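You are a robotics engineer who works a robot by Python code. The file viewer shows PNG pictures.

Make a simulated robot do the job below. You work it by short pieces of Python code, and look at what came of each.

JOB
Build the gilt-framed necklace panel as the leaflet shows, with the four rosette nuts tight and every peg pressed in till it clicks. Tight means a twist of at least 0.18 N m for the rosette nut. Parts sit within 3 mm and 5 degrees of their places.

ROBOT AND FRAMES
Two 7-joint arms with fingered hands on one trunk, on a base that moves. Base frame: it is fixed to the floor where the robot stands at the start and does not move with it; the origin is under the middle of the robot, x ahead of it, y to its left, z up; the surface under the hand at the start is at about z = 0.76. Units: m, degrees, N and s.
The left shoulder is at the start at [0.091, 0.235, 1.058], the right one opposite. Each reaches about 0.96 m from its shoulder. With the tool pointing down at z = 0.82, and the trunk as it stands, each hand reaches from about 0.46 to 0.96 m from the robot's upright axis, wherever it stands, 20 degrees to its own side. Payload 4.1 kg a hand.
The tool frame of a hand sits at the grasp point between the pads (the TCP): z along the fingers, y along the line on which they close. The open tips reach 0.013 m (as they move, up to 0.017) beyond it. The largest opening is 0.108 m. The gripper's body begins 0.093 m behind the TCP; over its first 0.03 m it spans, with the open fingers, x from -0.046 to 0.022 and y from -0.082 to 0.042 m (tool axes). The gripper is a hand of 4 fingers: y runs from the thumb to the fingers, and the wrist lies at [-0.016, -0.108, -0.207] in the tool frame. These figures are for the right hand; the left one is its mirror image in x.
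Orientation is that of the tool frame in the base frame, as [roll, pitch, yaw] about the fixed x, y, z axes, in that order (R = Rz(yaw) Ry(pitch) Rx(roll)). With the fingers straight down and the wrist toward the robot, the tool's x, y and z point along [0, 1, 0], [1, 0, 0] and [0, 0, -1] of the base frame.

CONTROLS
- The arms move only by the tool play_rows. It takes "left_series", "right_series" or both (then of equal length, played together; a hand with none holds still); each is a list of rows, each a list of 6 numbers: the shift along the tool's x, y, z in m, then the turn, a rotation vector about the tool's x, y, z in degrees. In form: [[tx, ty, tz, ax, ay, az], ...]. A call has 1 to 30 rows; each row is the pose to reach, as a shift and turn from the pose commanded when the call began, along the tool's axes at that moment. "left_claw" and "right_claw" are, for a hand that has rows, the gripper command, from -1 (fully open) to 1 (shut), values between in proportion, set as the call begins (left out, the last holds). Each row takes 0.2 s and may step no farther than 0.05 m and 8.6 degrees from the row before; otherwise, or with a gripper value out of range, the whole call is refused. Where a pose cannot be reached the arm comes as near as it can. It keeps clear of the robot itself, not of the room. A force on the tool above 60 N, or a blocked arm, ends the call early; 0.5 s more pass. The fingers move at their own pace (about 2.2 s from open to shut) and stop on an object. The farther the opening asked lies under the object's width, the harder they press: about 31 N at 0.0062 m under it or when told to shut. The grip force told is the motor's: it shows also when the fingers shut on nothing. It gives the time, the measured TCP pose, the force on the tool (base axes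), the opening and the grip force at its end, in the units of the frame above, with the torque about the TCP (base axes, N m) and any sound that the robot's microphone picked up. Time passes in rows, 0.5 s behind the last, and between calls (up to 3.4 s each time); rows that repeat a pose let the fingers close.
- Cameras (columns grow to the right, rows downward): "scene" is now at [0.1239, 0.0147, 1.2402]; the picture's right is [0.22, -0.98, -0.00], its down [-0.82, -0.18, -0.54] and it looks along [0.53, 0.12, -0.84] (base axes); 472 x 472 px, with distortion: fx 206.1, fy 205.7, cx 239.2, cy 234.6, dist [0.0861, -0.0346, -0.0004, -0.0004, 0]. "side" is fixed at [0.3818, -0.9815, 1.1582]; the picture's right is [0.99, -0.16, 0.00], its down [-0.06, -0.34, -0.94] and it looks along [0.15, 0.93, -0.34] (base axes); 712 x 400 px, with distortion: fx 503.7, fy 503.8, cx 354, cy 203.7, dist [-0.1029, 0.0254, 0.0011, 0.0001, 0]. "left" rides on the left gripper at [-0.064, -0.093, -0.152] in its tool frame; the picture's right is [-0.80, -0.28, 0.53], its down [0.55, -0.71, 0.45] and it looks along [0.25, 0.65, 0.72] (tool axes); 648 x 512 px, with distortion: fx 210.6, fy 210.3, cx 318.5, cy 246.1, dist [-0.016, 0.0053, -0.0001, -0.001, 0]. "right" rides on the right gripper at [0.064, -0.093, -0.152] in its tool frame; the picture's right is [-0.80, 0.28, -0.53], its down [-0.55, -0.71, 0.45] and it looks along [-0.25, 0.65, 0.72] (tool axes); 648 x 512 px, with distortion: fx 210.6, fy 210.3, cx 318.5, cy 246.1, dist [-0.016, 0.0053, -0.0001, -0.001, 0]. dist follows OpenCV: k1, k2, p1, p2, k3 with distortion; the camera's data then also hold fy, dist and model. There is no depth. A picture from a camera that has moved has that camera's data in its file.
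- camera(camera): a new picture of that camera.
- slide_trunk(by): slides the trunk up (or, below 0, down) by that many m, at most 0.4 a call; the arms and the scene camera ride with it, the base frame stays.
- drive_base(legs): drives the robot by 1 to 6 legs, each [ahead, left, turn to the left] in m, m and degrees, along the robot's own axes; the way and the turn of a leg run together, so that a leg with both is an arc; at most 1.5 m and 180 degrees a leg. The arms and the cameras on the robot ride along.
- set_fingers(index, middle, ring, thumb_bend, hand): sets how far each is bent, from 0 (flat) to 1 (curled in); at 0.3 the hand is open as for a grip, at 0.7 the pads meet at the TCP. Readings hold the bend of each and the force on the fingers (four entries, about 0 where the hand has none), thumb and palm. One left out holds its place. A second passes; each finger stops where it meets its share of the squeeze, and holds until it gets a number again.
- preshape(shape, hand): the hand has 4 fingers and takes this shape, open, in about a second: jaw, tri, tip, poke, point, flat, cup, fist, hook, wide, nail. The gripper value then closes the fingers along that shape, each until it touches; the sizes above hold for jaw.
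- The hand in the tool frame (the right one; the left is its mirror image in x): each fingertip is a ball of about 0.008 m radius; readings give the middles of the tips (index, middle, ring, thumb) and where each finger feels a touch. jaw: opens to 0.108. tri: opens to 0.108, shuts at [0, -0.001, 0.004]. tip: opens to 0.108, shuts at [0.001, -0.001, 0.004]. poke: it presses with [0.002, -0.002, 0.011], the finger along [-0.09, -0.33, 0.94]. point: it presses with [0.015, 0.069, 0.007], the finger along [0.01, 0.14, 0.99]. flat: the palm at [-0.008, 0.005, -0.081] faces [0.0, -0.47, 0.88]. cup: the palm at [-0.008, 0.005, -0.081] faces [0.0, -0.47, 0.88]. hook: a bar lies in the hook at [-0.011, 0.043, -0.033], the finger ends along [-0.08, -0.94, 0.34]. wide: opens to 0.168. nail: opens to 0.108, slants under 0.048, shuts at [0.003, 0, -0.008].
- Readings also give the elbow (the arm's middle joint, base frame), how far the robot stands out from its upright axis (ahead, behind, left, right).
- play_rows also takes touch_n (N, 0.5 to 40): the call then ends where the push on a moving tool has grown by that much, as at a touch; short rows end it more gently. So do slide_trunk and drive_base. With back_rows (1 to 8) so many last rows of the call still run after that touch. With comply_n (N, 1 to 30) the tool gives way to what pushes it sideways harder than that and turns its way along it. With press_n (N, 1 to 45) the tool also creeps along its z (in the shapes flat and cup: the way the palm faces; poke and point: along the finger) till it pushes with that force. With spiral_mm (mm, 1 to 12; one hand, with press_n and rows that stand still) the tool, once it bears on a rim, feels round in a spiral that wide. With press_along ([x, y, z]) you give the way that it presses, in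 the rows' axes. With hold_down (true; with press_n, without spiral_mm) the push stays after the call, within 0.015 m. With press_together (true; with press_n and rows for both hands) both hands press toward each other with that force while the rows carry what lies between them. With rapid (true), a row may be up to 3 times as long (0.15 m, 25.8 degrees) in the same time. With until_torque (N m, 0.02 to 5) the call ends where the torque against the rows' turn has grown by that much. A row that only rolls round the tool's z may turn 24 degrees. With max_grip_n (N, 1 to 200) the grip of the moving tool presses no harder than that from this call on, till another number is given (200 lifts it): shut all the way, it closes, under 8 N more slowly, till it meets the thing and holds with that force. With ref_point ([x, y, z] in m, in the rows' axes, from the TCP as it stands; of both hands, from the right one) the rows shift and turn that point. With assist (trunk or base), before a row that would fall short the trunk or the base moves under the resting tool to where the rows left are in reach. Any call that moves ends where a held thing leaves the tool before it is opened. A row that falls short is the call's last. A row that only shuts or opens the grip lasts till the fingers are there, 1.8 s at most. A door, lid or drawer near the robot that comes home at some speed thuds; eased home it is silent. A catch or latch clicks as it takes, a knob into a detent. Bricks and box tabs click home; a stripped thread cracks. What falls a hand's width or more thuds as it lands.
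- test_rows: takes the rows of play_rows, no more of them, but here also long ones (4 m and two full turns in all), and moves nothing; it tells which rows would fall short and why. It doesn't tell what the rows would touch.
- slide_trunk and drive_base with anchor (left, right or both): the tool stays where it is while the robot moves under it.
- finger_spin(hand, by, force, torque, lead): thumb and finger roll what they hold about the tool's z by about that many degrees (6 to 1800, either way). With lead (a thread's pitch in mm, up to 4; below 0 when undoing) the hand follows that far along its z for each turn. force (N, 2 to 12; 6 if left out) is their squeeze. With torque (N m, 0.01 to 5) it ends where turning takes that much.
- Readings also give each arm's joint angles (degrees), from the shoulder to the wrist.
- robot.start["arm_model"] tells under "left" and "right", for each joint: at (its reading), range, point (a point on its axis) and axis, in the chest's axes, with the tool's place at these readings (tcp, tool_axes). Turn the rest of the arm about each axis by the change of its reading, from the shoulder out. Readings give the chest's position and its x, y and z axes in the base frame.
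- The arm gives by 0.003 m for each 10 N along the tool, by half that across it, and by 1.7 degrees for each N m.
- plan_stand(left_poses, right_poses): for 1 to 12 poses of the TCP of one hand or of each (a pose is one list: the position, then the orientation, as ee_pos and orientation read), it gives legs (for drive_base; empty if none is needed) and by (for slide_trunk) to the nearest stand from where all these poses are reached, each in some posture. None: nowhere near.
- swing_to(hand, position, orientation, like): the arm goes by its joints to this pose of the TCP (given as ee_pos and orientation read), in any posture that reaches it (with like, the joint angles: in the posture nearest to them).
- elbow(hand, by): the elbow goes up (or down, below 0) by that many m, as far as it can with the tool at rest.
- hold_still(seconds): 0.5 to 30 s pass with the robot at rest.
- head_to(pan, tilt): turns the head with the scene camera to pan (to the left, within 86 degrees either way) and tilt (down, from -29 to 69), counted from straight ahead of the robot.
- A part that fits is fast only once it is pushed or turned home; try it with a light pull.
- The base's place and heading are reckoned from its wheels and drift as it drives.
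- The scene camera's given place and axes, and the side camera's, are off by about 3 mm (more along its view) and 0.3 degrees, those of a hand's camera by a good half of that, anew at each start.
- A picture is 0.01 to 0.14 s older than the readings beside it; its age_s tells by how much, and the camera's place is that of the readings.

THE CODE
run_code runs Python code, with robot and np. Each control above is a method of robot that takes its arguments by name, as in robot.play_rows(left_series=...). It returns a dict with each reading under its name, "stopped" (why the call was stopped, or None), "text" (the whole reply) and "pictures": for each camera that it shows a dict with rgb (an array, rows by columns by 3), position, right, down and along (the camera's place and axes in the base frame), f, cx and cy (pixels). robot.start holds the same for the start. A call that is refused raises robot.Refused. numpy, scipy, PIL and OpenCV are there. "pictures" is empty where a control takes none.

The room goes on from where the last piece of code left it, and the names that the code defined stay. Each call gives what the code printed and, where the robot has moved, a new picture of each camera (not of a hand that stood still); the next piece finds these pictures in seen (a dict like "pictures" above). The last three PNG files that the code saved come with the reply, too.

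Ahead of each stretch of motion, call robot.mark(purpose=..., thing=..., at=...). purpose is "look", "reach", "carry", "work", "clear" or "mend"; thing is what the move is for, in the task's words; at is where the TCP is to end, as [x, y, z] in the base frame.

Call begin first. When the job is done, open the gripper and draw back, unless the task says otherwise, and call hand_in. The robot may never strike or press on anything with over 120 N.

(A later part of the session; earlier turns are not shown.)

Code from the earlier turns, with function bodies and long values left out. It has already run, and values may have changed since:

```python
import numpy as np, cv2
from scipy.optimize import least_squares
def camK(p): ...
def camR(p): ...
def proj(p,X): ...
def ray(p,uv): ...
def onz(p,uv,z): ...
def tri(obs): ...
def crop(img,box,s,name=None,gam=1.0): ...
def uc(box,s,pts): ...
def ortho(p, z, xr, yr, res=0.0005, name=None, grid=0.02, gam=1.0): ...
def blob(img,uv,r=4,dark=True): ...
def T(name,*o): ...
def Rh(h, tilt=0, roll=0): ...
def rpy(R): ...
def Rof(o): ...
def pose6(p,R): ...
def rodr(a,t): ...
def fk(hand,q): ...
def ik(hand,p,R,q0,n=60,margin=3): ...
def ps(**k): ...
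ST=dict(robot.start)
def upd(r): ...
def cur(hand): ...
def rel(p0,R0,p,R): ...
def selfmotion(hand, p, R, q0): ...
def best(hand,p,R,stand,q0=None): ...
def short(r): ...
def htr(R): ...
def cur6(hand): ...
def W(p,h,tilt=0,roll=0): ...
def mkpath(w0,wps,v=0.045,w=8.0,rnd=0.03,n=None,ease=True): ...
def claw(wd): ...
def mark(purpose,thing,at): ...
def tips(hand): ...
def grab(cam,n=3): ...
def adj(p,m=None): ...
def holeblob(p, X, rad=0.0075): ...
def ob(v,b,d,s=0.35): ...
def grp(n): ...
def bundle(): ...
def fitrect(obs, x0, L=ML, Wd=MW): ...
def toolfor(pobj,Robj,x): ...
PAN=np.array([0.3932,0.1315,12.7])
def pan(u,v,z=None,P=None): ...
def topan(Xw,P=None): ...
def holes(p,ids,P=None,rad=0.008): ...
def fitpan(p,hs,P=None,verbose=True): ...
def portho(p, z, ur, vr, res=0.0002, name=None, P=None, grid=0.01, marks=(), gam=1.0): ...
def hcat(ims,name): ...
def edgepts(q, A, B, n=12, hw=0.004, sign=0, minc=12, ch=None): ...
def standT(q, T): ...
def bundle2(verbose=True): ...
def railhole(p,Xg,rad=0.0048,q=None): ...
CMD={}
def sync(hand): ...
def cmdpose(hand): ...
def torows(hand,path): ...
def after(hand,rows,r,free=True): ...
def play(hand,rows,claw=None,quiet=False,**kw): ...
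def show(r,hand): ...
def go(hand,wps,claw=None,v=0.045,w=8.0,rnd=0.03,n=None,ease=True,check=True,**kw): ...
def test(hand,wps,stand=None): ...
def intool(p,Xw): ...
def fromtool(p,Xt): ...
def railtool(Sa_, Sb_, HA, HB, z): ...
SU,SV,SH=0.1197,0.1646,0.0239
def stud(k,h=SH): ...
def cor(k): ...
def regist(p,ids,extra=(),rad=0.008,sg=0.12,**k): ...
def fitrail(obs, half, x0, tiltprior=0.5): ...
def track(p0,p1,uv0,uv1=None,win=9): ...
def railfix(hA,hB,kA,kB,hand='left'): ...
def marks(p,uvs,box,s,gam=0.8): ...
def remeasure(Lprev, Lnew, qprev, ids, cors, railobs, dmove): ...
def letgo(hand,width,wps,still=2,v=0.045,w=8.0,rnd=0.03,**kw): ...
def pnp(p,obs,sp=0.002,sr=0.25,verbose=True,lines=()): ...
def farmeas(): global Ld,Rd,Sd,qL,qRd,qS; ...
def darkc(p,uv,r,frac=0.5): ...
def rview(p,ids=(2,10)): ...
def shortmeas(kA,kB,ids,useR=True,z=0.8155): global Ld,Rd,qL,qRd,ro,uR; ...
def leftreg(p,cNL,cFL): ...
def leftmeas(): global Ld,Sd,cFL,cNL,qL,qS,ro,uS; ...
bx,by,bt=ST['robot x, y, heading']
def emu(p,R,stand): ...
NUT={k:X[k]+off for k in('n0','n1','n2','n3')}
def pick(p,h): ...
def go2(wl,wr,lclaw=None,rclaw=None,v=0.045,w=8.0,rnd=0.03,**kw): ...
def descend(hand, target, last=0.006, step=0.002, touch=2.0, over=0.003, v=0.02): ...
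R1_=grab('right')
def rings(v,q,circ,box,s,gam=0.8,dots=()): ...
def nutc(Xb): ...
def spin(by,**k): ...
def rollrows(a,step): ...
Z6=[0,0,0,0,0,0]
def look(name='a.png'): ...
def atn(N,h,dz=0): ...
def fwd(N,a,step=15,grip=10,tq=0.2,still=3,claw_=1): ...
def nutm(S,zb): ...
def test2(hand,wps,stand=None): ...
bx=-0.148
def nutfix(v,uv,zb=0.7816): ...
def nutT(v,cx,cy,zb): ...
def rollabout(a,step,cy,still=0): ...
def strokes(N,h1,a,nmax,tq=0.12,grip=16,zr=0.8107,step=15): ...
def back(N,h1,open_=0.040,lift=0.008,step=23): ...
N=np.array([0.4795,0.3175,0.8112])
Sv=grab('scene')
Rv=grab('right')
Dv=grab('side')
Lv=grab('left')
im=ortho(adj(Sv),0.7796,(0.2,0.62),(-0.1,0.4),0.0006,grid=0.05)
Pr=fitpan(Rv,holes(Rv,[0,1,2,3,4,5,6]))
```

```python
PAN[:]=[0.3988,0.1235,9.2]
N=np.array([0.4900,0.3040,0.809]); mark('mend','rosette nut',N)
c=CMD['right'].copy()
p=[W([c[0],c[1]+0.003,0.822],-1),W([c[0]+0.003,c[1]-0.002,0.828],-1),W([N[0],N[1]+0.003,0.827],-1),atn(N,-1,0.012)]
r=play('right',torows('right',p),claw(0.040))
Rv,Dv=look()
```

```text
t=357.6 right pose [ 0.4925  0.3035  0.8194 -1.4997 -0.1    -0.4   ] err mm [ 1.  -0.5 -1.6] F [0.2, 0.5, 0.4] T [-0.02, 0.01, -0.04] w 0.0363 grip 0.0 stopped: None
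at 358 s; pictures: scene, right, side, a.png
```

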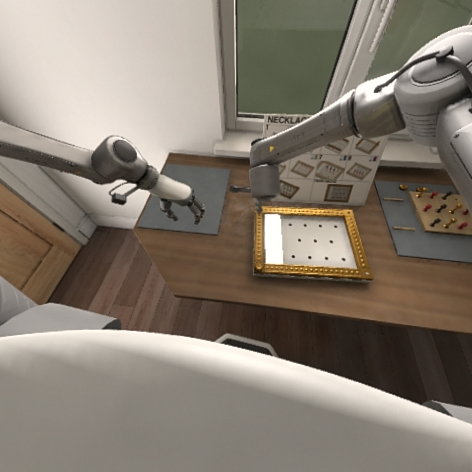

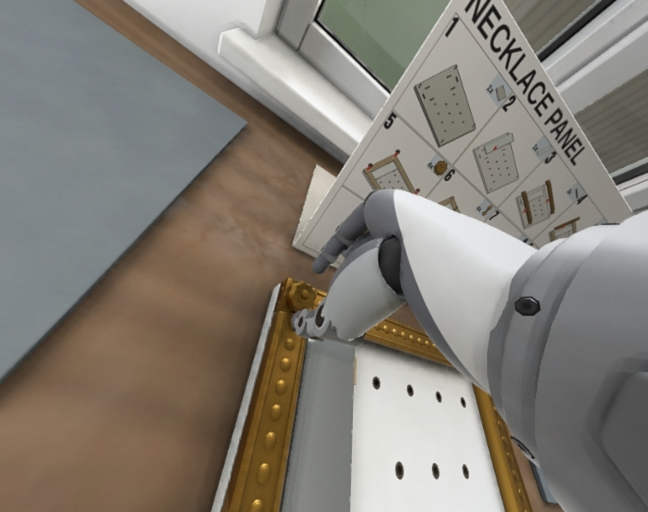

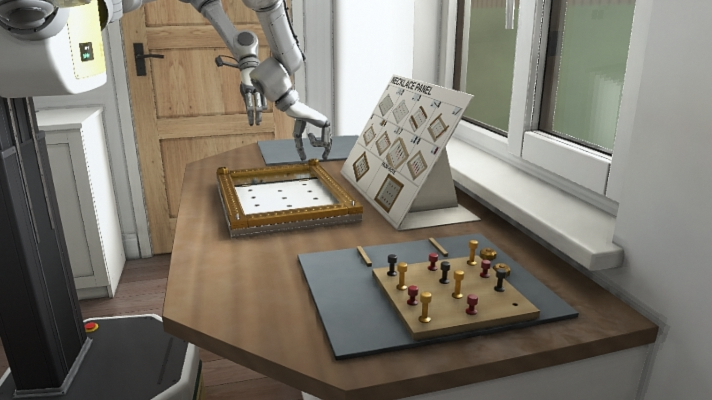

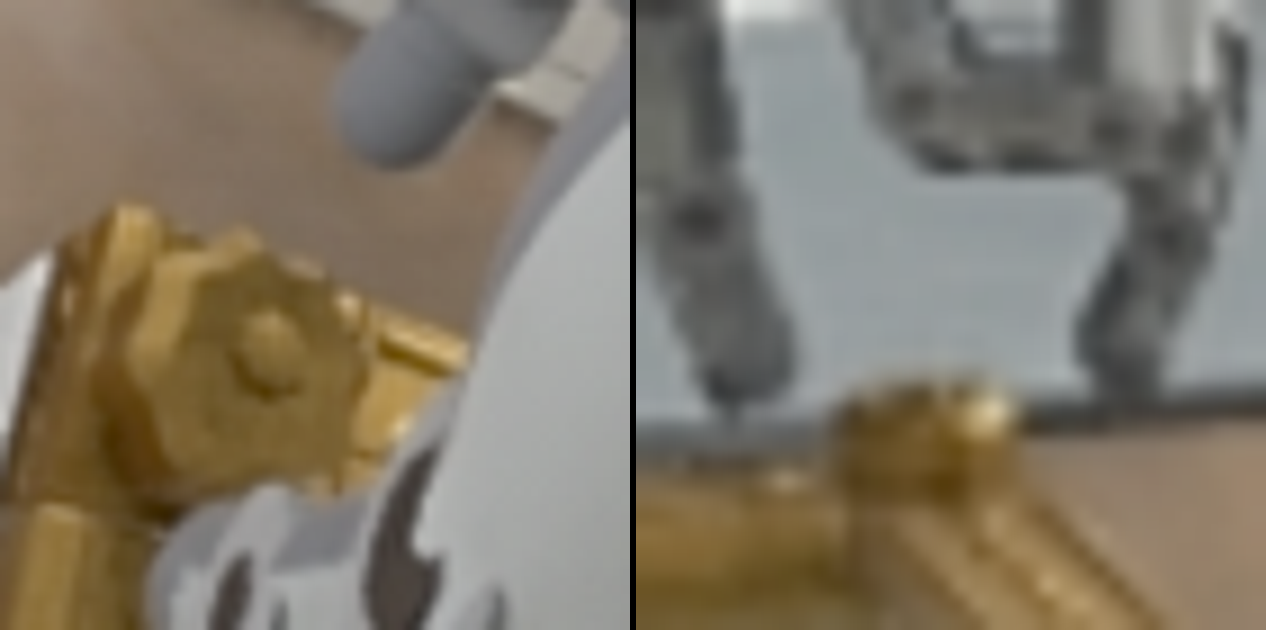

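```python
Rv=grab('right',4)
qR=regist(Rv,[0,1,2,3,4,5,6])
S=stud('FL')
blk=[pan(SU+a*0.016,SV+b*0.016,0.7957) for a,b_ in((-1,-1),(-1,1),(1,-1),(1,1)) for b in (b_,)]
hcat([crop(Rv['rgb'],(265,265,335,335),11,gam=0.7),rings(Rv,qR,nutm(S,0.7957),(265,265,335,335),11,gam=0.7,dots=blk)],'a.png')
```

```text
right pnp shift mm [-0.7  -0.98 -1.45] rot [-0.04 -0.12 -0.02] res px [-0.01  0.    0.03  0.04  0.01 -0.02  0.01  0.02 -0.03  0.    0.   -0.01 -0.   -0.02] lines/sig []
  holes [0, 1, 2, 3, 4, 5, 6]
at 358 s; pictures: a.png
```

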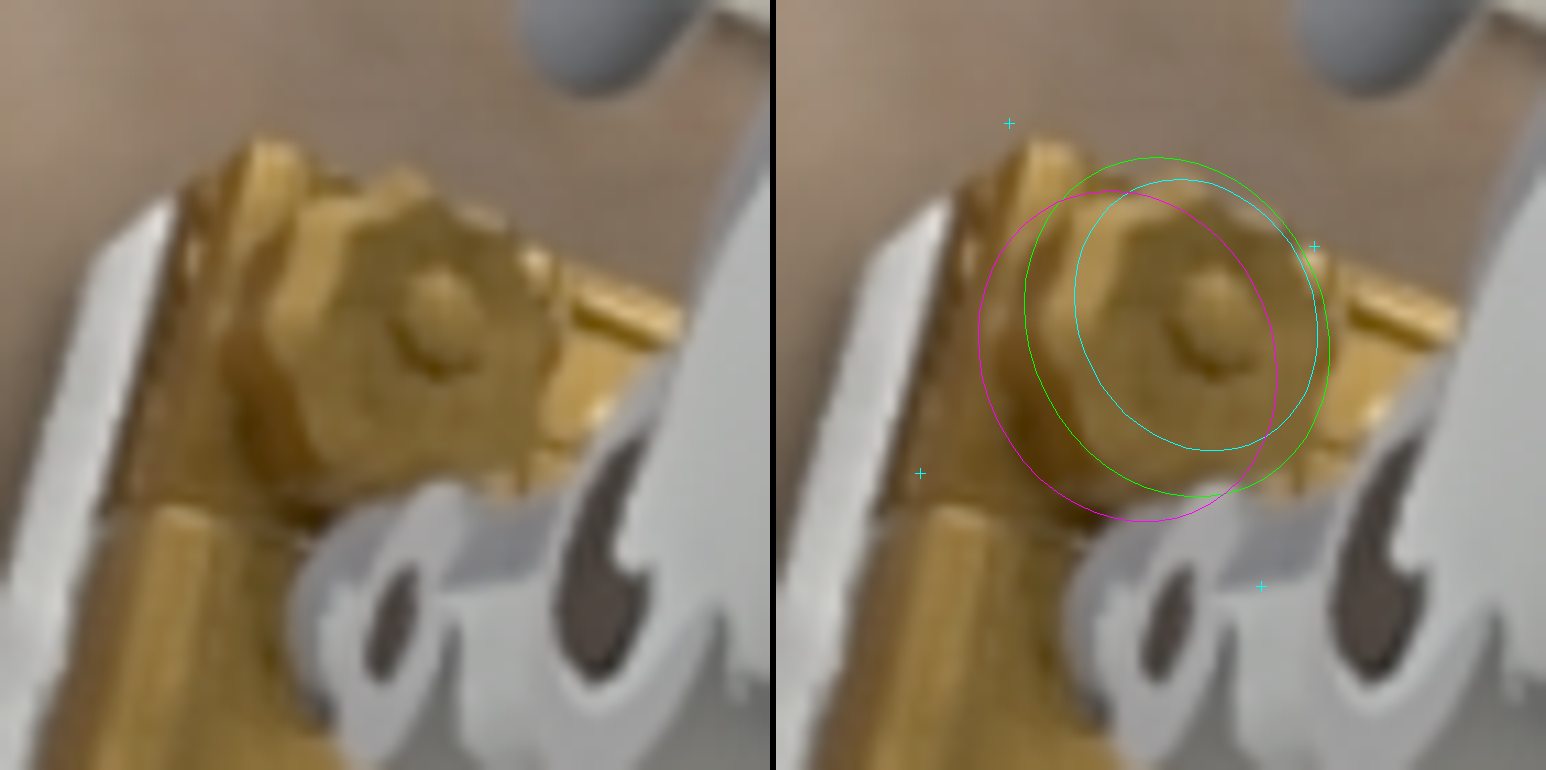

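```python
def lobes(q,box,s,pts,z):
    Ls=np.array([onz(q,uc(box,s,p),z) for p in pts])
    f=least_squares(lambda x:np.hypot(*(Ls[:,:2]-x[:2]).T)-0.0143,Ls[:,:2].mean(0))
    an=np.degrees(np.arctan2(*(Ls[:,:2]-f.x).T[::-1])); ph=np.degrees(np.angle(np.exp(1j*np.radians(an*8)).mean()))/8
    print('centre',np.round(f.x,4),'lobes',np.round(an%45,1),'valley heading',round((ph+22.5)%45,1),'res',np.round(f.fun*1e3,1)); return f.x,(ph+22.5)%45
cn,vh=lobes(qR,(265,265),11,[(302,205),(268,322),(405,168),(497,215),(565,320),(520,495)],0.8047)
print('boss',onz(qR,uc((265,265),11,(445,315)),0.8095),'stud',S,'camera-derived tcp',qR['position']-Rv['Rt']@np.array([0.0615,-0.0905,-0.1537]))
print(ST['right_fingertips'])
```

```text
centre [0.4903 0.3033] lobes [25.7 23.8 27.6 33.9 34.  12.1] valley heading 5.0 res [ 0.8  0.   0.5 -0.3  0.2  1. ]
boss [0.4904 0.3039 0.8095] stud [0.4906 0.3051 0.8035] camera-derived tcp [0.4903 0.3032 0.8189]
[[0.0, 0.0282, 0.0047], [-0.0085, -0.0041, -0.0517], [-0.0273, -0.0075, -0.0603], [-0.0019, -0.0282, 0.0038]]
at 358 s; pictures: none, as the robot has not moved
```

```python
N=np.array([0.4910,0.3041,0.8102])
r=play('right',torows('right',[atn(N,6,0.005),atn(N,6)]),claw(0.034))
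if ST['right_contact_force'][2]<6:
    r=play('right',[Z6]*3,1,max_grip_n=24); print(ST['right_fingertips'],ST['right_finger forces'])
Rv,Dv=look()
qR=regist(Rv,[0,1,2,3,4,5,6]); print('camera-derived tcp',qR['position']-Rv['Rt']@np.array([0.0615,-0.0905,-0.1537]))
```

```text
t=358.8 right pose [ 0.4938  0.3048  0.8088  5.5005 -0.2    -0.3   ] err mm [ 1.3  0.5 -1.4] F [0.7, -1.8, 1.5] T [-0.03, 0.02, 0.03] w 0.0338 grip 0.0 stopped: None
    {'right_touch': [None, None, None, [0.0021, -0.0297, 0.013]]}
t=360.9 right pose [ 0.4938  0.3048  0.8085  5.4005 -0.2    -0.3   ] err mm [ 1.3  0.5 -1.7] F [0.0, -0.7, 0.5] T [-0.02, 0.06, -0.02] w 0.0182 grip 24.3 stopped: None
    {'right_mean force': [-0.18, -0.32, 0.67], 'right_touch': [[0.0015, 0.0102, 0.0037], None, None, [-0.0008, -0.0162, 0.0032]]}
[[0.0011, 0.014, 0.0035], [-0.0086, -0.0031, -0.0605], [-0.0277, -0.006, -0.07], [-0.0011, -0.0219, 0.0031]] [21.8, 0.1, 0.1, 0.0, 23.3, 0.1]
right pnp shift mm [ 0.4 -1.1 -0.2] rot [ 0.14  0.01 -0.08] res px [ 0.02 -0.01 -0.02 -0.01  0.03  0.05 -0.03 -0.02] lines/sig []
  holes [0, 1, 2, 3]
camera-derived tcp [0.4916 0.3041 0.8082]
at 361 s; pictures: scene, right, side, a.png
```

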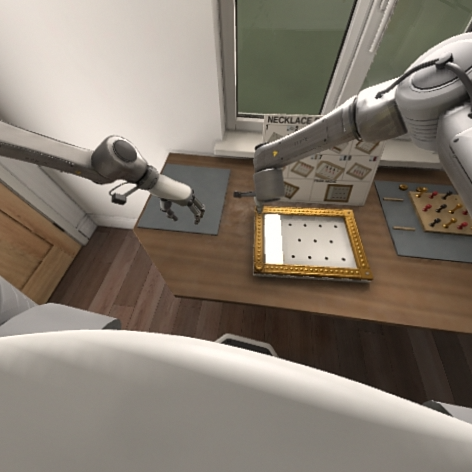

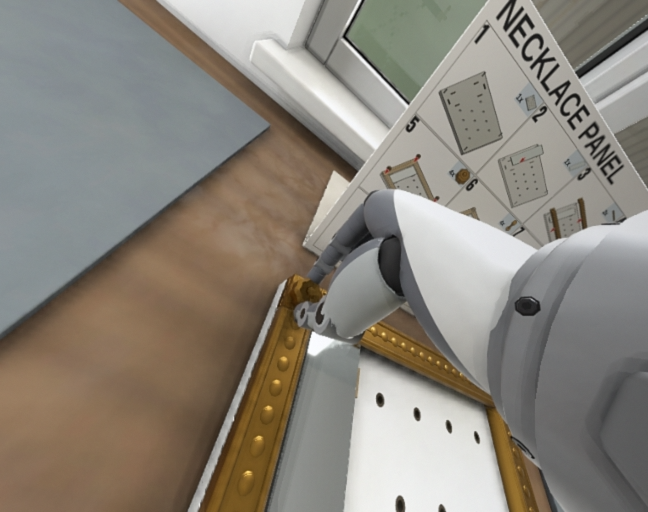

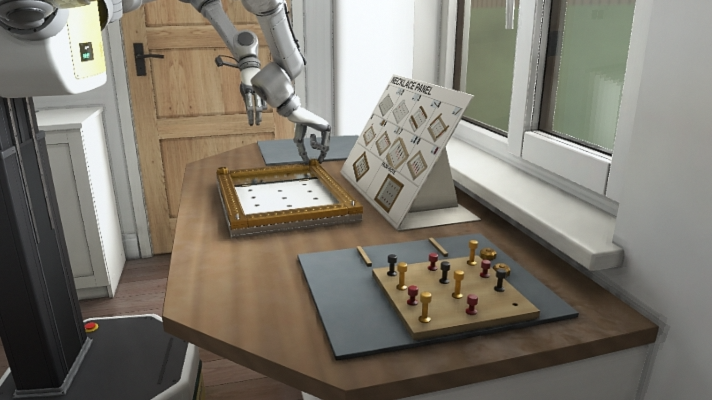

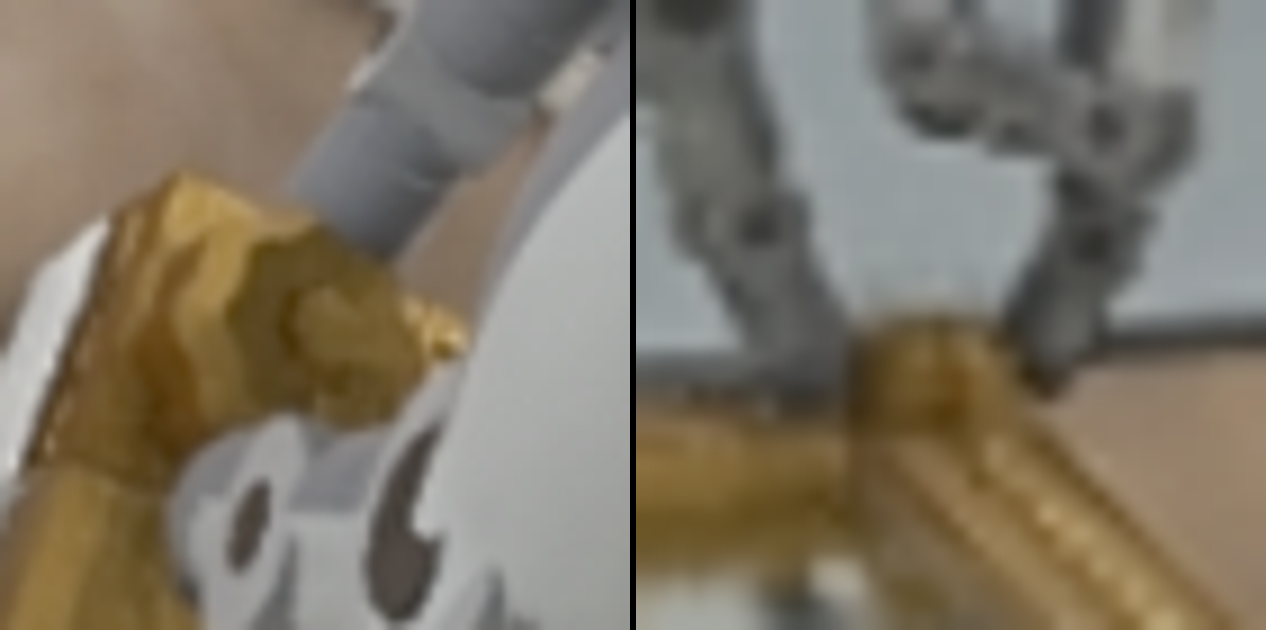

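```python
mark('work','rosette nut',cur6('right'))
def tighten(cy,amax=24,step=3,goal=0.235,grip=26):
    r=play('right',rollabout(amax,step,cy),until_torque=0.2,max_grip_n=grip)
    print('    tips',ST['right_fingertips'][0],ST['right_fingertips'][3],ST['right_finger forces'])
    return r
r=tighten(-0.0035)
Rv,Dv=look()
```

```text
t=362.5 right pose [ 0.4919  0.3036  0.8084 -5.6     0.     -0.3   ] err mm [0. 0. 0.] F [0.6, 1.3, -0.5] T [-0.01, 0.0, 0.14] w 0.0174 grip 25.9 stopped: stopped in row 5 (right hand): the torque grew by the amount asked; the commanded pose is now the measured one
    {'right_touch': [[0.0015, 0.0098, 0.0038], None, None, [-0.0014, -0.0177, 0.0029]]}
    tips [0.0011, 0.014, 0.0035] [-0.0011, -0.0219, 0.0031] [25.0, 0.0, 0.0, 0.0, 25.2, 0.0]
at 363 s; pictures: scene, right, side, a.png
```

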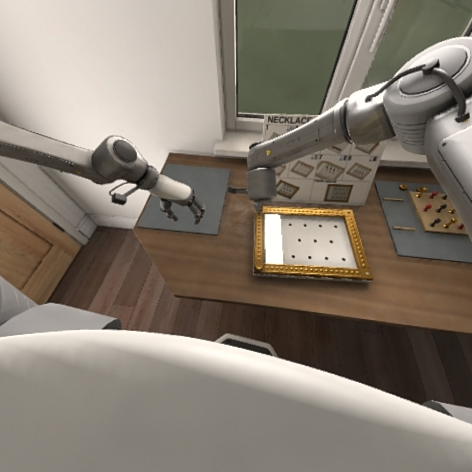

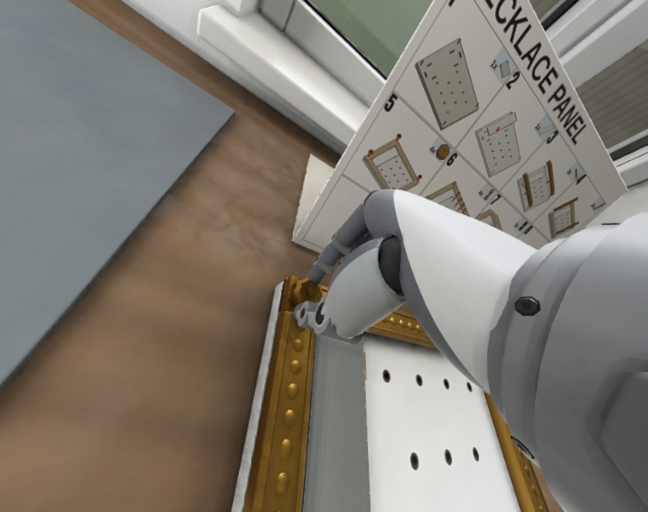

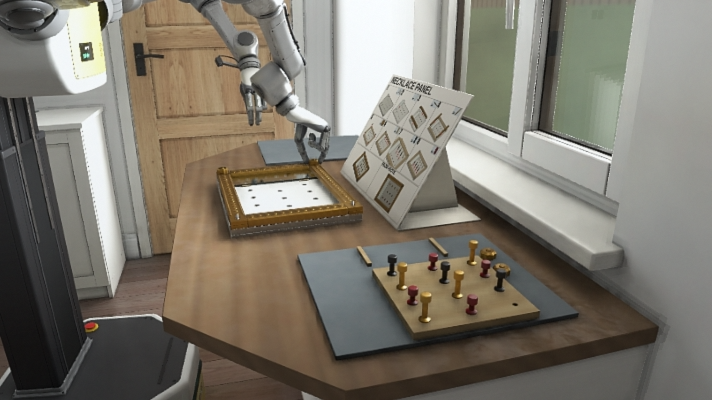

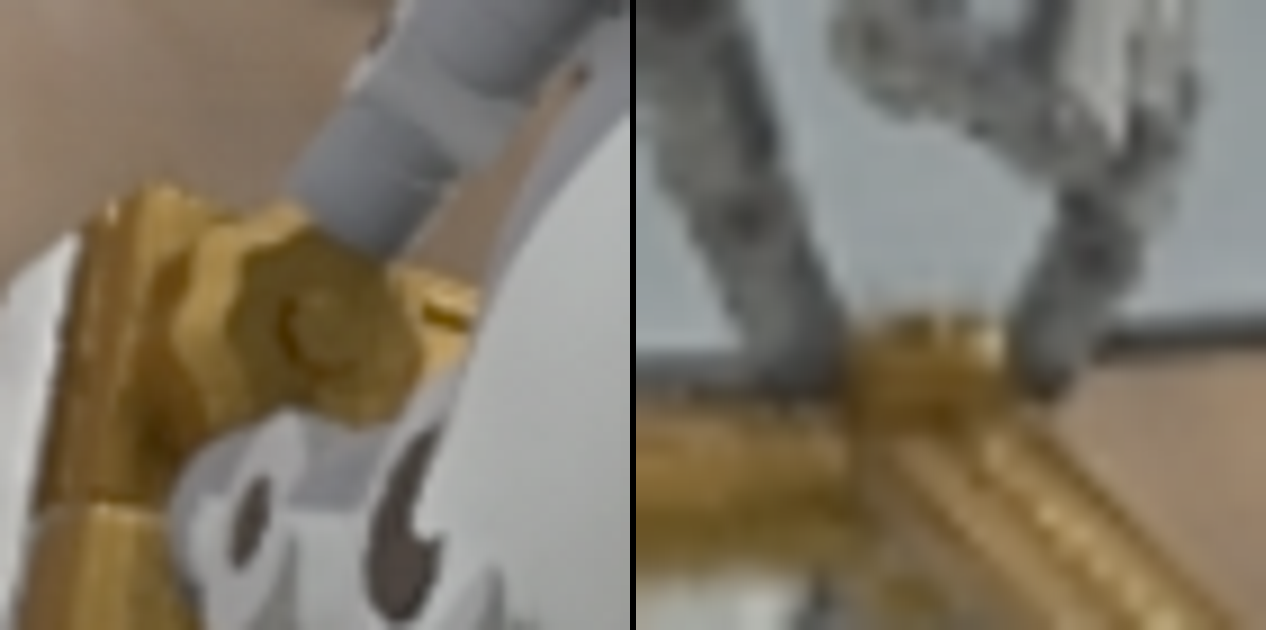

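```python
rw=rollabout(4.5,2.25,-0.0035); r=play('right',rw+[rw[-1]],until_torque=0.22)
print(ST['right_fingertips'],ST['right_finger forces'])
Rv,Dv=look()
```

```text
t=363.6 right pose [ 0.494   0.3037  0.8101 -9.9992 -0.3    -0.3   ] err mm [2.1 0.4 1.7] F [0.1, -0.4, 0.2] T [0.0, -0.01, 0.22] w 0.0171 grip 25.3 stopped: None
    {'right_touch': [[0.0006, 0.0101, 0.0037], None, None, [0.0001, -0.0175, 0.003]]}
[[0.0019, 0.0137, 0.004], [-0.0086, -0.002, -0.064], [-0.0276, -0.0042, -0.071], [-0.0011, -0.0219, 0.0031]] [25.4, 0.0, 0.0, 0.1, 25.5, 0.0]
at 364 s; pictures: scene, right, side, a.png
```

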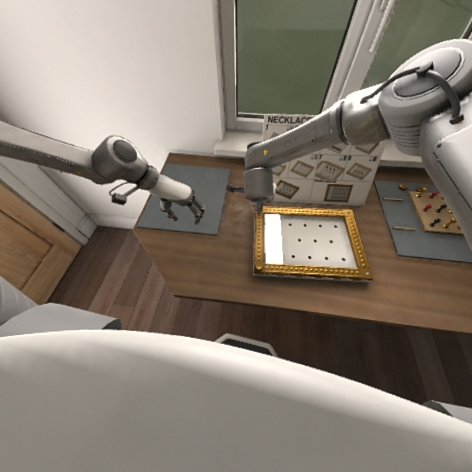

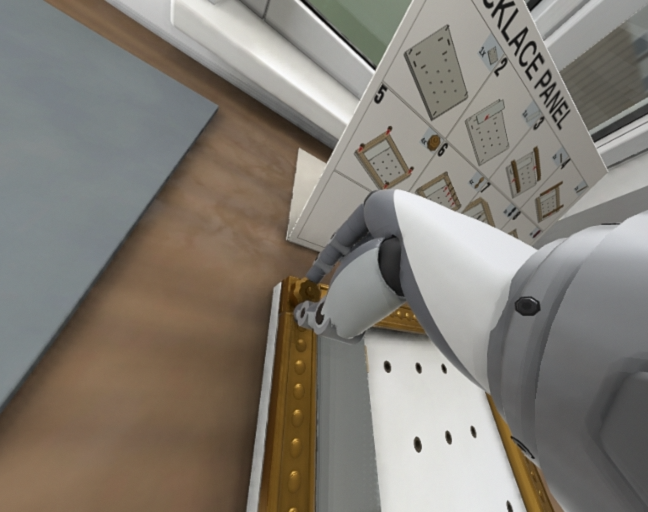

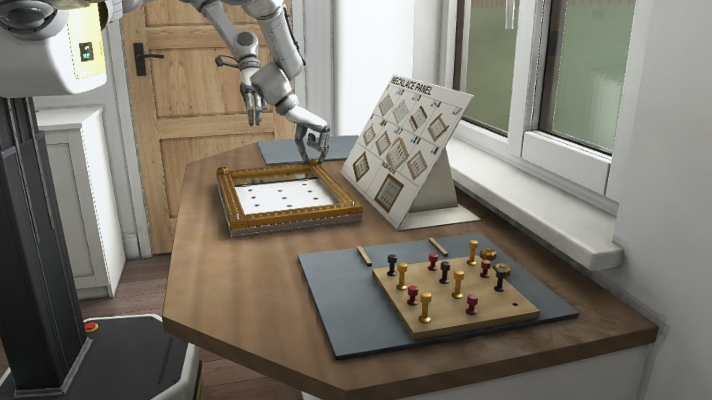

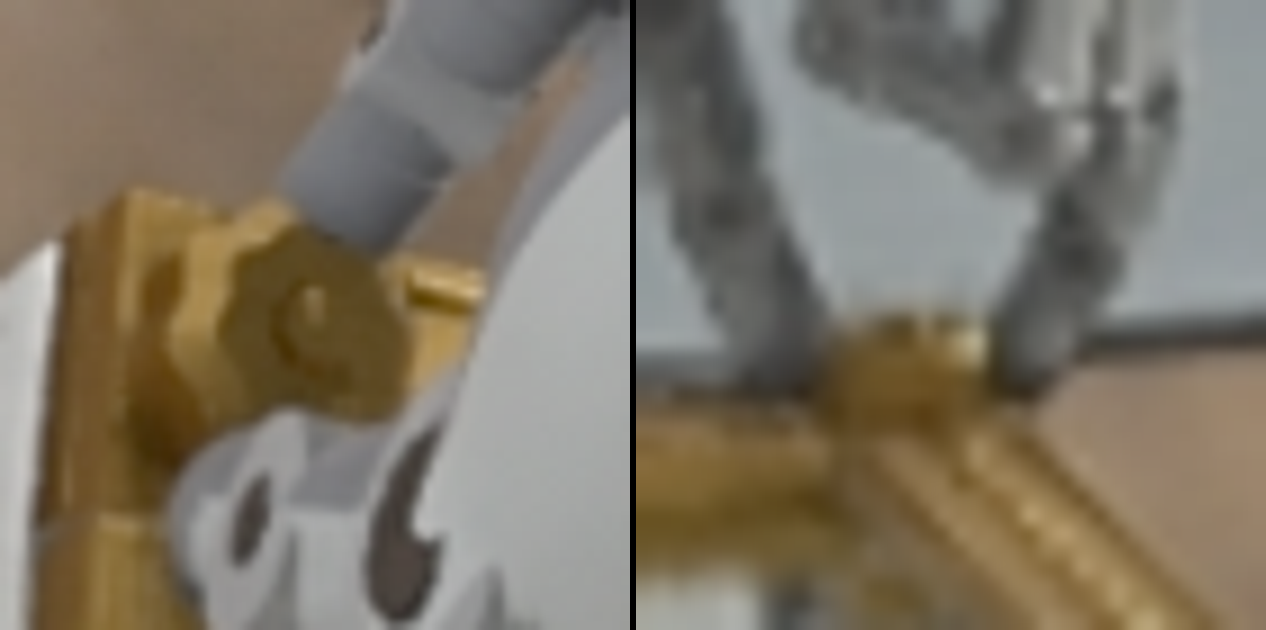

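```python
rr=[robot.camera(camera='side') for i in range(4)]
print([k for k in rr[0] if k!='pictures'][:12]); print([x.get('right_wrist_torque') for x in rr],[x.get('time_s') for x in rr])
```

```text
['stopped', 'text', 'taken']
[None, None, None, None] [None, None, None, None]
at 364 s; pictures: none, as the robot has not moved
```

```python
rw=rollabout(2.2,2.2,-0.0035); r=play('right',rw*2,max_grip_n=28)
print(ST['right_fingertips'],ST['right_finger forces'])
```

```text
t=364.5 right pose [  0.4942   0.304    0.8101 -12.4993  -0.2     -0.4   ] err mm [2.4 0.8 1.7] F [-0.8, -1.1, 0.2] T [0.04, -0.02, 0.31] w 0.0169 grip 28.1 stopped: None
    {'right_touch': [[0.0013, 0.0089, 0.0041], None, None, [-0.0002, -0.0166, 0.0034]]}
[[0.0026, 0.0125, 0.0039], [-0.0086, -0.002, -0.064], [-0.0276, -0.0042, -0.071], [-0.0011, -0.0219, 0.0031]] [27.4, 0.0, 0.0, 0.0, 27.8, 0.0]
at 365 s; pictures: scene, side
```

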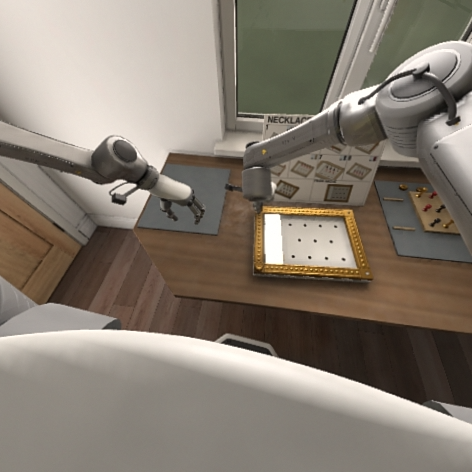

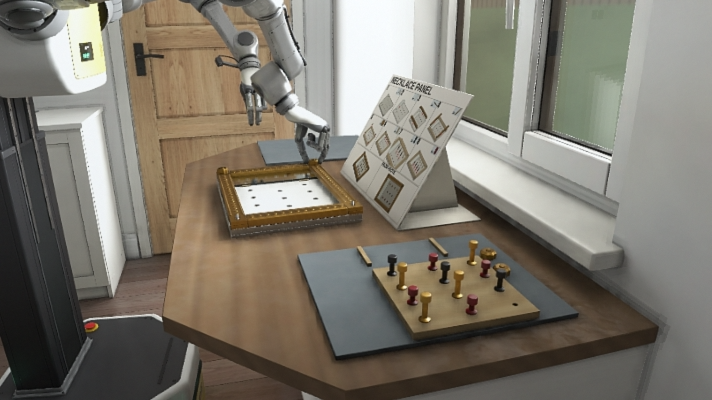

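```python
Dv=grab('side',4)
hcat([crop(Dv['rgb'],(470,238,520,288),14,gam=0.7),crop(R1_['rgb'],(225,88,305,138),11,gam=0.7)],'a.png')
NRs=stud('NR'); NRs[2]=0.81; FRs=stud('FR'); FRs[2]=0.81; print(NRs,FRs)
n2=NUT['n2'].copy(); n3=NUT['n3'].copy(); up=np.array([0,0,0.07])
for stand in [(-0.04,0.02,0,0),(-0.04,0.06,0,0),(-0.06,0.0,0,0)]:
    w=[(np.array([0.49,0.304,0.86])+[stand[0]-bx,stand[1]-by,0],-12),(n2+up,-20),(n2,-20),(n2+up,-20),(NRs+up*0.5,80)]+[(NRs,h) for h in (80,35,-10,-55,-100,-10,80,-10,-100)]
    w+=[(NRs+up,-100),(n3+up,-68),(n3,-68),(n3+up,-68),(FRs+up*0.5,90)]+[(FRs,h) for h in (90,0,-90,0,90,0,-90)]
    print(stand,test2('right',w,stand))
```

```text
[ 0.307  -0.0581  0.81  ] [ 0.5433 -0.0198  0.81  ]
(-0.04, 0.02, 0, 0) every row is in reach
(-0.04, 0.06, 0, 0) right hand would fall short: row 8, 12, 13, 19, 20, 21 (row 8: joint 4, 5 at its end (1 is at the shoulder); short by 0.002 m and 31.0 degrees; another posture of the arm reaches the last pose; with assist the robot looks for a place from which the rows are in reach)
(-0.06, 0.0, 0, 0) right hand would fall short: row 19, 20, 21 (row 19: joint 7 at its end (1 is at the shoulder); short by 0.091 m and 42.0 degrees; another posture of the arm reaches the last pose; with assist the robot looks for a place from which the rows are in reach)
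at 365 s; pictures: scene, side, a.png
```

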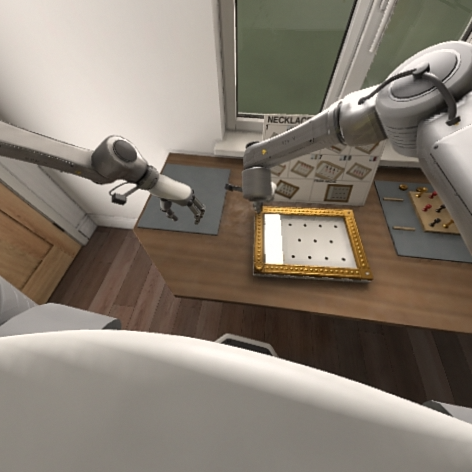

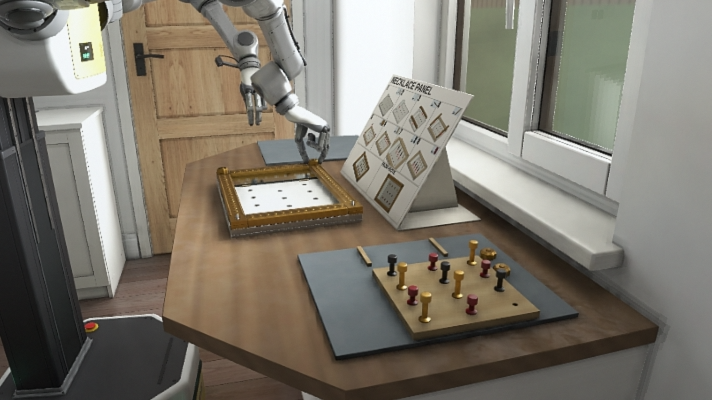

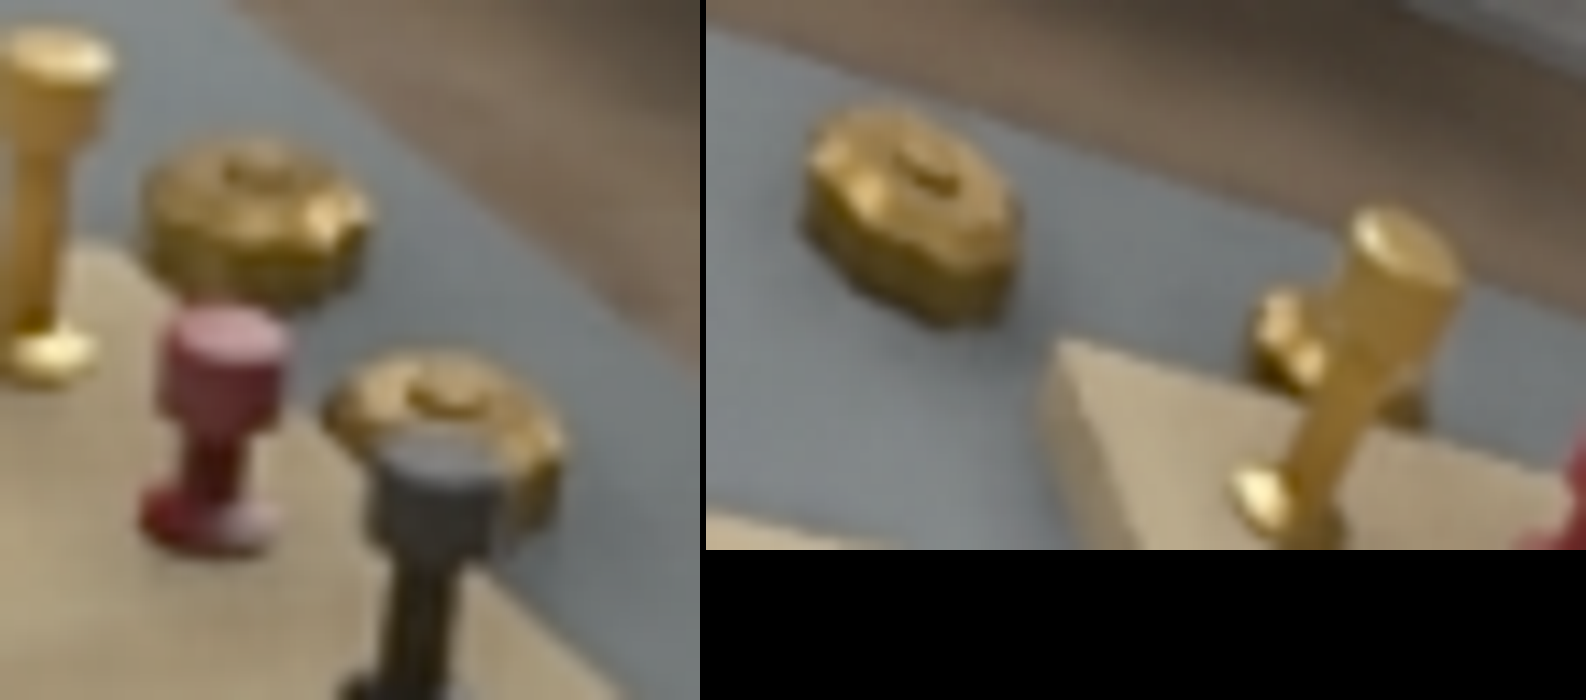

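```python
c=CMD['right'].copy()
mark('clear','rosette nut',[0.47,0.02,0.87])
r=play('right',torows('right',[c,c,c+[0,0,0.005,0,0,0],c+[-0.002,0,0.018,0,0,0]]),claw(0.040),max_grip_n=8)
r=go('right',[W([c[0]-0.015,c[1]-0.02,0.865],-13),W([0.47,0.02,0.87],-20)],v=0.048)
mark('reach','rosette nut',[0.578,-0.217,0.87])
a=np.radians(-0.4); d=np.array([-0.04+0.1478,0.02-0.2571]); leg=[float(d[0]*np.cos(a)+d[1]*np.sin(a)),float(-d[0]*np.sin(a)+d[1]*np.cos(a)),0]
r=upd(robot.drive_base(legs=[leg],anchor='left')); sync('right'); sync('left')
print(r['stopped'],ST['robot x, y, heading'],cur6('right'),cur6('left'),ST['right_joint angles'])
```

```text
t=367.4 right pose [  0.4913   0.304    0.8277 -12.899   -0.3     -0.4   ] err mm [1.5 0.8 1.3] F [-0.6, 0.2, 0.0] T [-0.02, 0.0, -0.01] w 0.0415 grip 0.0 stopped: None
t=369.6 right pose [  0.4699   0.0192   0.8685 -20.3005  -0.2      0.3   ] err mm [-0.1 -0.8 -1.5] F [-0.1, 0.6, 0.4] T [0.01, 0.02, -0.03] w 0.0415 grip 0.0 stopped: None
None [-0.0414, 0.0205, -0.6] [  0.575   -0.2142   0.87   -20.6005  -0.2      0.3   ] [  0.3302   0.5244   0.8837 -77.1      0.      -0.    ] [102.4, 50.4, -125.0, 105.0, -127.7, 51.1, -62.8]
at 375 s; pictures: scene, right, left, side
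```

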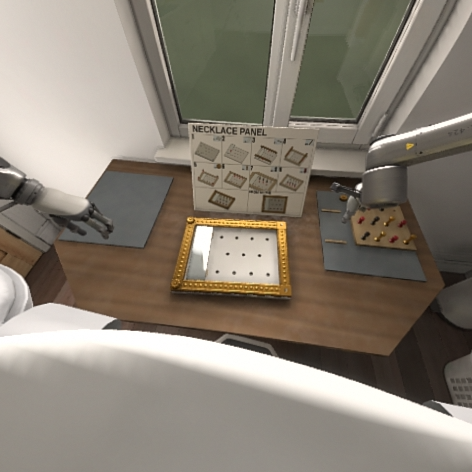

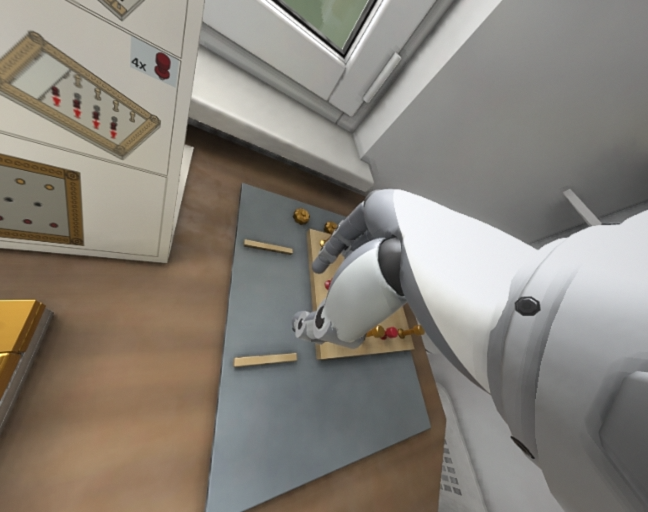

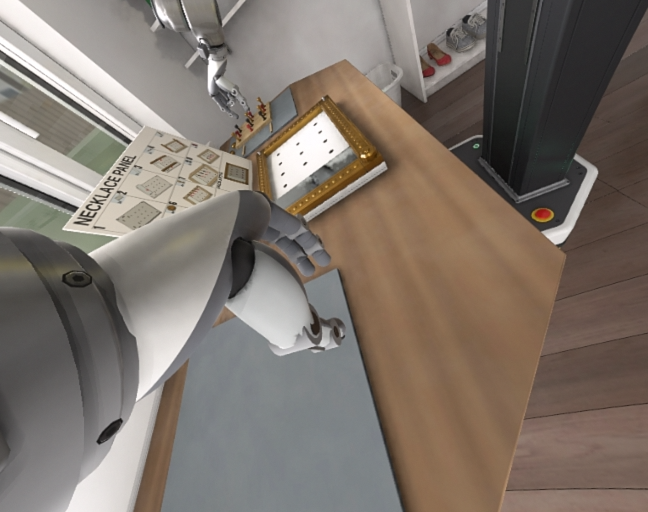

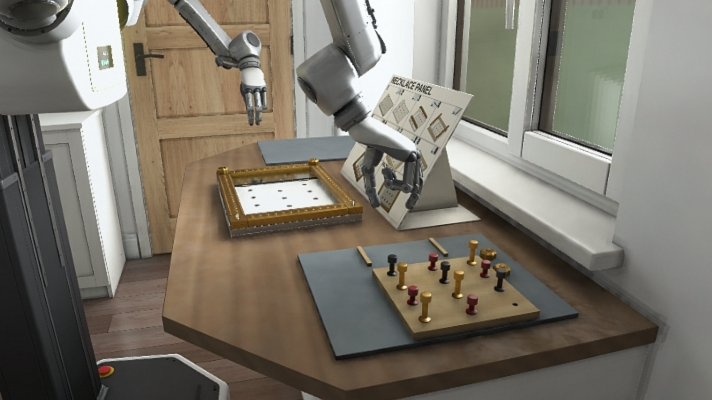

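```python
bx,by,bt=-0.0414,0.0205,-0.6
Sv=grab('scene'); Rv=grab('right',4); Lv=grab('left'); Dv=grab('side')
PANB=PAN.copy()
for it in range(3): PAN[:]=fitpan(Sv,holes(Sv,range(11)),verbose=it==2)
fitpan(Lv,holes(Lv,range(11))); fitpan(Dv,holes(Dv,[0,1,2,4,5,6,7,8,9]))
q=adj(Rv); uv=proj(q,NUT['n2']); print(uv)
bxx=(280,196,345,246)
marks(Rv,[uv,proj(q,NUT['n3'])],bxx,16,gam=0.7).save('a.png')
crop(Sv['rgb'],(160,115,330,305),5,'b.png')
```

```text
scene [0.3971 0.1241 8.8842] [0, 1, 2, 3, 4, 5, 6, 7, 8, 9, 10] res mm [-0.41 -0.5  -0.35 -0.38 -0.33  0.21 -0.39  0.13 -0.14  0.02 -0.02 -0.07 -0.09  0.01  0.16 -0.48  0.84 -0.06  0.23  0.55  0.5   0.58]
left [0.3985 0.1214 8.6976] [0, 1, 2, 3, 4, 5, 6, 7, 8, 9, 10] res mm [-0.22 -0.13 -0.16 -0.21 -0.36  0.11 -1.17  1.09  0.02 -0.62  0.44 -0.27 -0.24  0.63  0.72 -0.62  0.58 -0.32  0.64 -0.14 -0.25  0.48]
side [0.3952 0.1303 9.4261] [0, 1, 2, 4, 5, 6, 7, 8, 9] res mm [-0.09 -1.05 -0.16  0.29 -0.17  0.24 -0.17  0.33 -0.03  0.   -0.11  0.38  0.31 -0.53  0.15  0.24  0.27  0.1 ]
[300.8432 210.9856]
at 375 s; pictures: a.png, b.png
```

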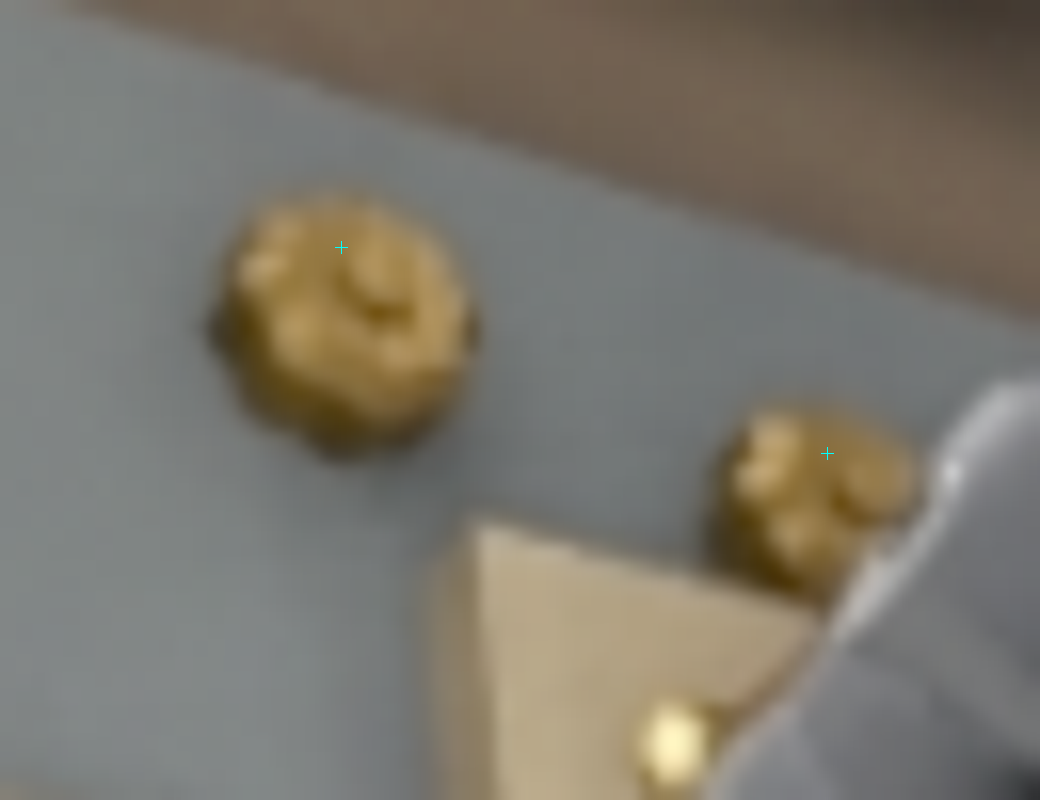

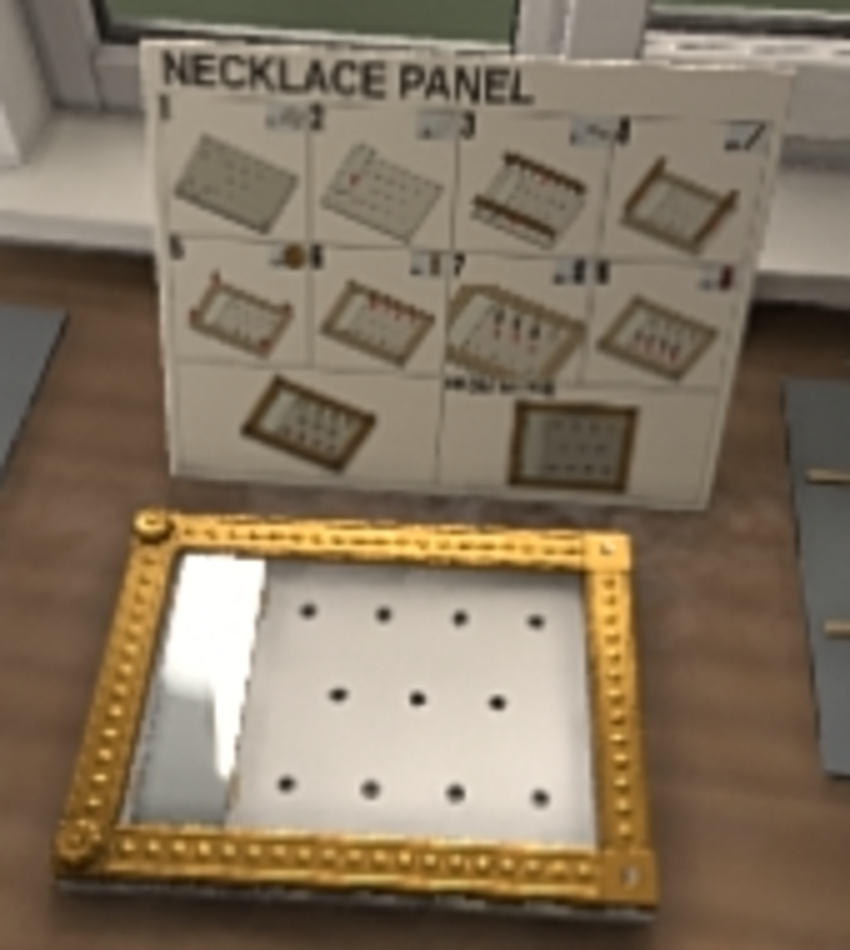

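```python
q=adj(Rv)
b2_=onz(q,uc(bxx,16,(378,275)),0.7815); b3_=onz(q,uc(bxx,16,(875,482)),0.7815); print(b2_,b3_,b2_-NUT['n2'],b3_-NUT['n3'])
lobes(q,bxx,16,[(205,325),(248,412),(340,460),(432,425)],0.768)
q=adj(Dv); lobes(q,(470,238),14,[(375,215),(325,240),(225,245),(150,220)],0.777)
print('holder corner',onz(adj(Rv),uc(bxx,16,(476,522)),0.779))
```

```text
[ 0.7446 -0.2497  0.7815] [ 0.742  -0.3133  0.7815] [-0.0024 -0.004   0.0006] [-0.0022 -0.0059  0.0006]
centre [ 0.7443 -0.2503] lobes [ 9.9  9.6 10.  25.1] valley heading 34.7 res [-0.2  0.3 -0.2 -0. ]
centre [ 0.7427 -0.2426] lobes [17.9 20.1  9.8 12.9] valley heading 37.7 res [ 1.2 -0.8  0.1  0.8]
holder corner [ 0.7192 -0.2631  0.779 ]
at 375 s; pictures: none, as the robot has not moved
```

```python
n2=np.array([0.7444,-0.2500,0.797]); t=atn(n2,-10)
mark('reach','rosette nut',[t[0],t[1],0.782])
r=go('right',[W([t[0]-0.01,t[1]+0.002,0.85],-11),W([t[0],t[1],0.83],-10),t],claw(0.037),v=0.045)
Rv,Dv=look(); print(ST['right_fingertips'])
```

```text
t=377.1 right pose [  0.7446  -0.2511   0.7957 -10.1      0.       0.    ] err mm [-1.3 -0.8 -1.3] F [0.1, -0.5, 0.6] T [0.03, -0.05, 0.0] w 0.0364 grip 0.0 stopped: None
[[-0.0001, 0.026, 0.0041], [-0.0097, -0.0046, -0.0511], [-0.0268, -0.0068, -0.0601], [-0.0021, -0.0257, 0.0032]]
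at 377 s; pictures: scene, right, side, a.png
```

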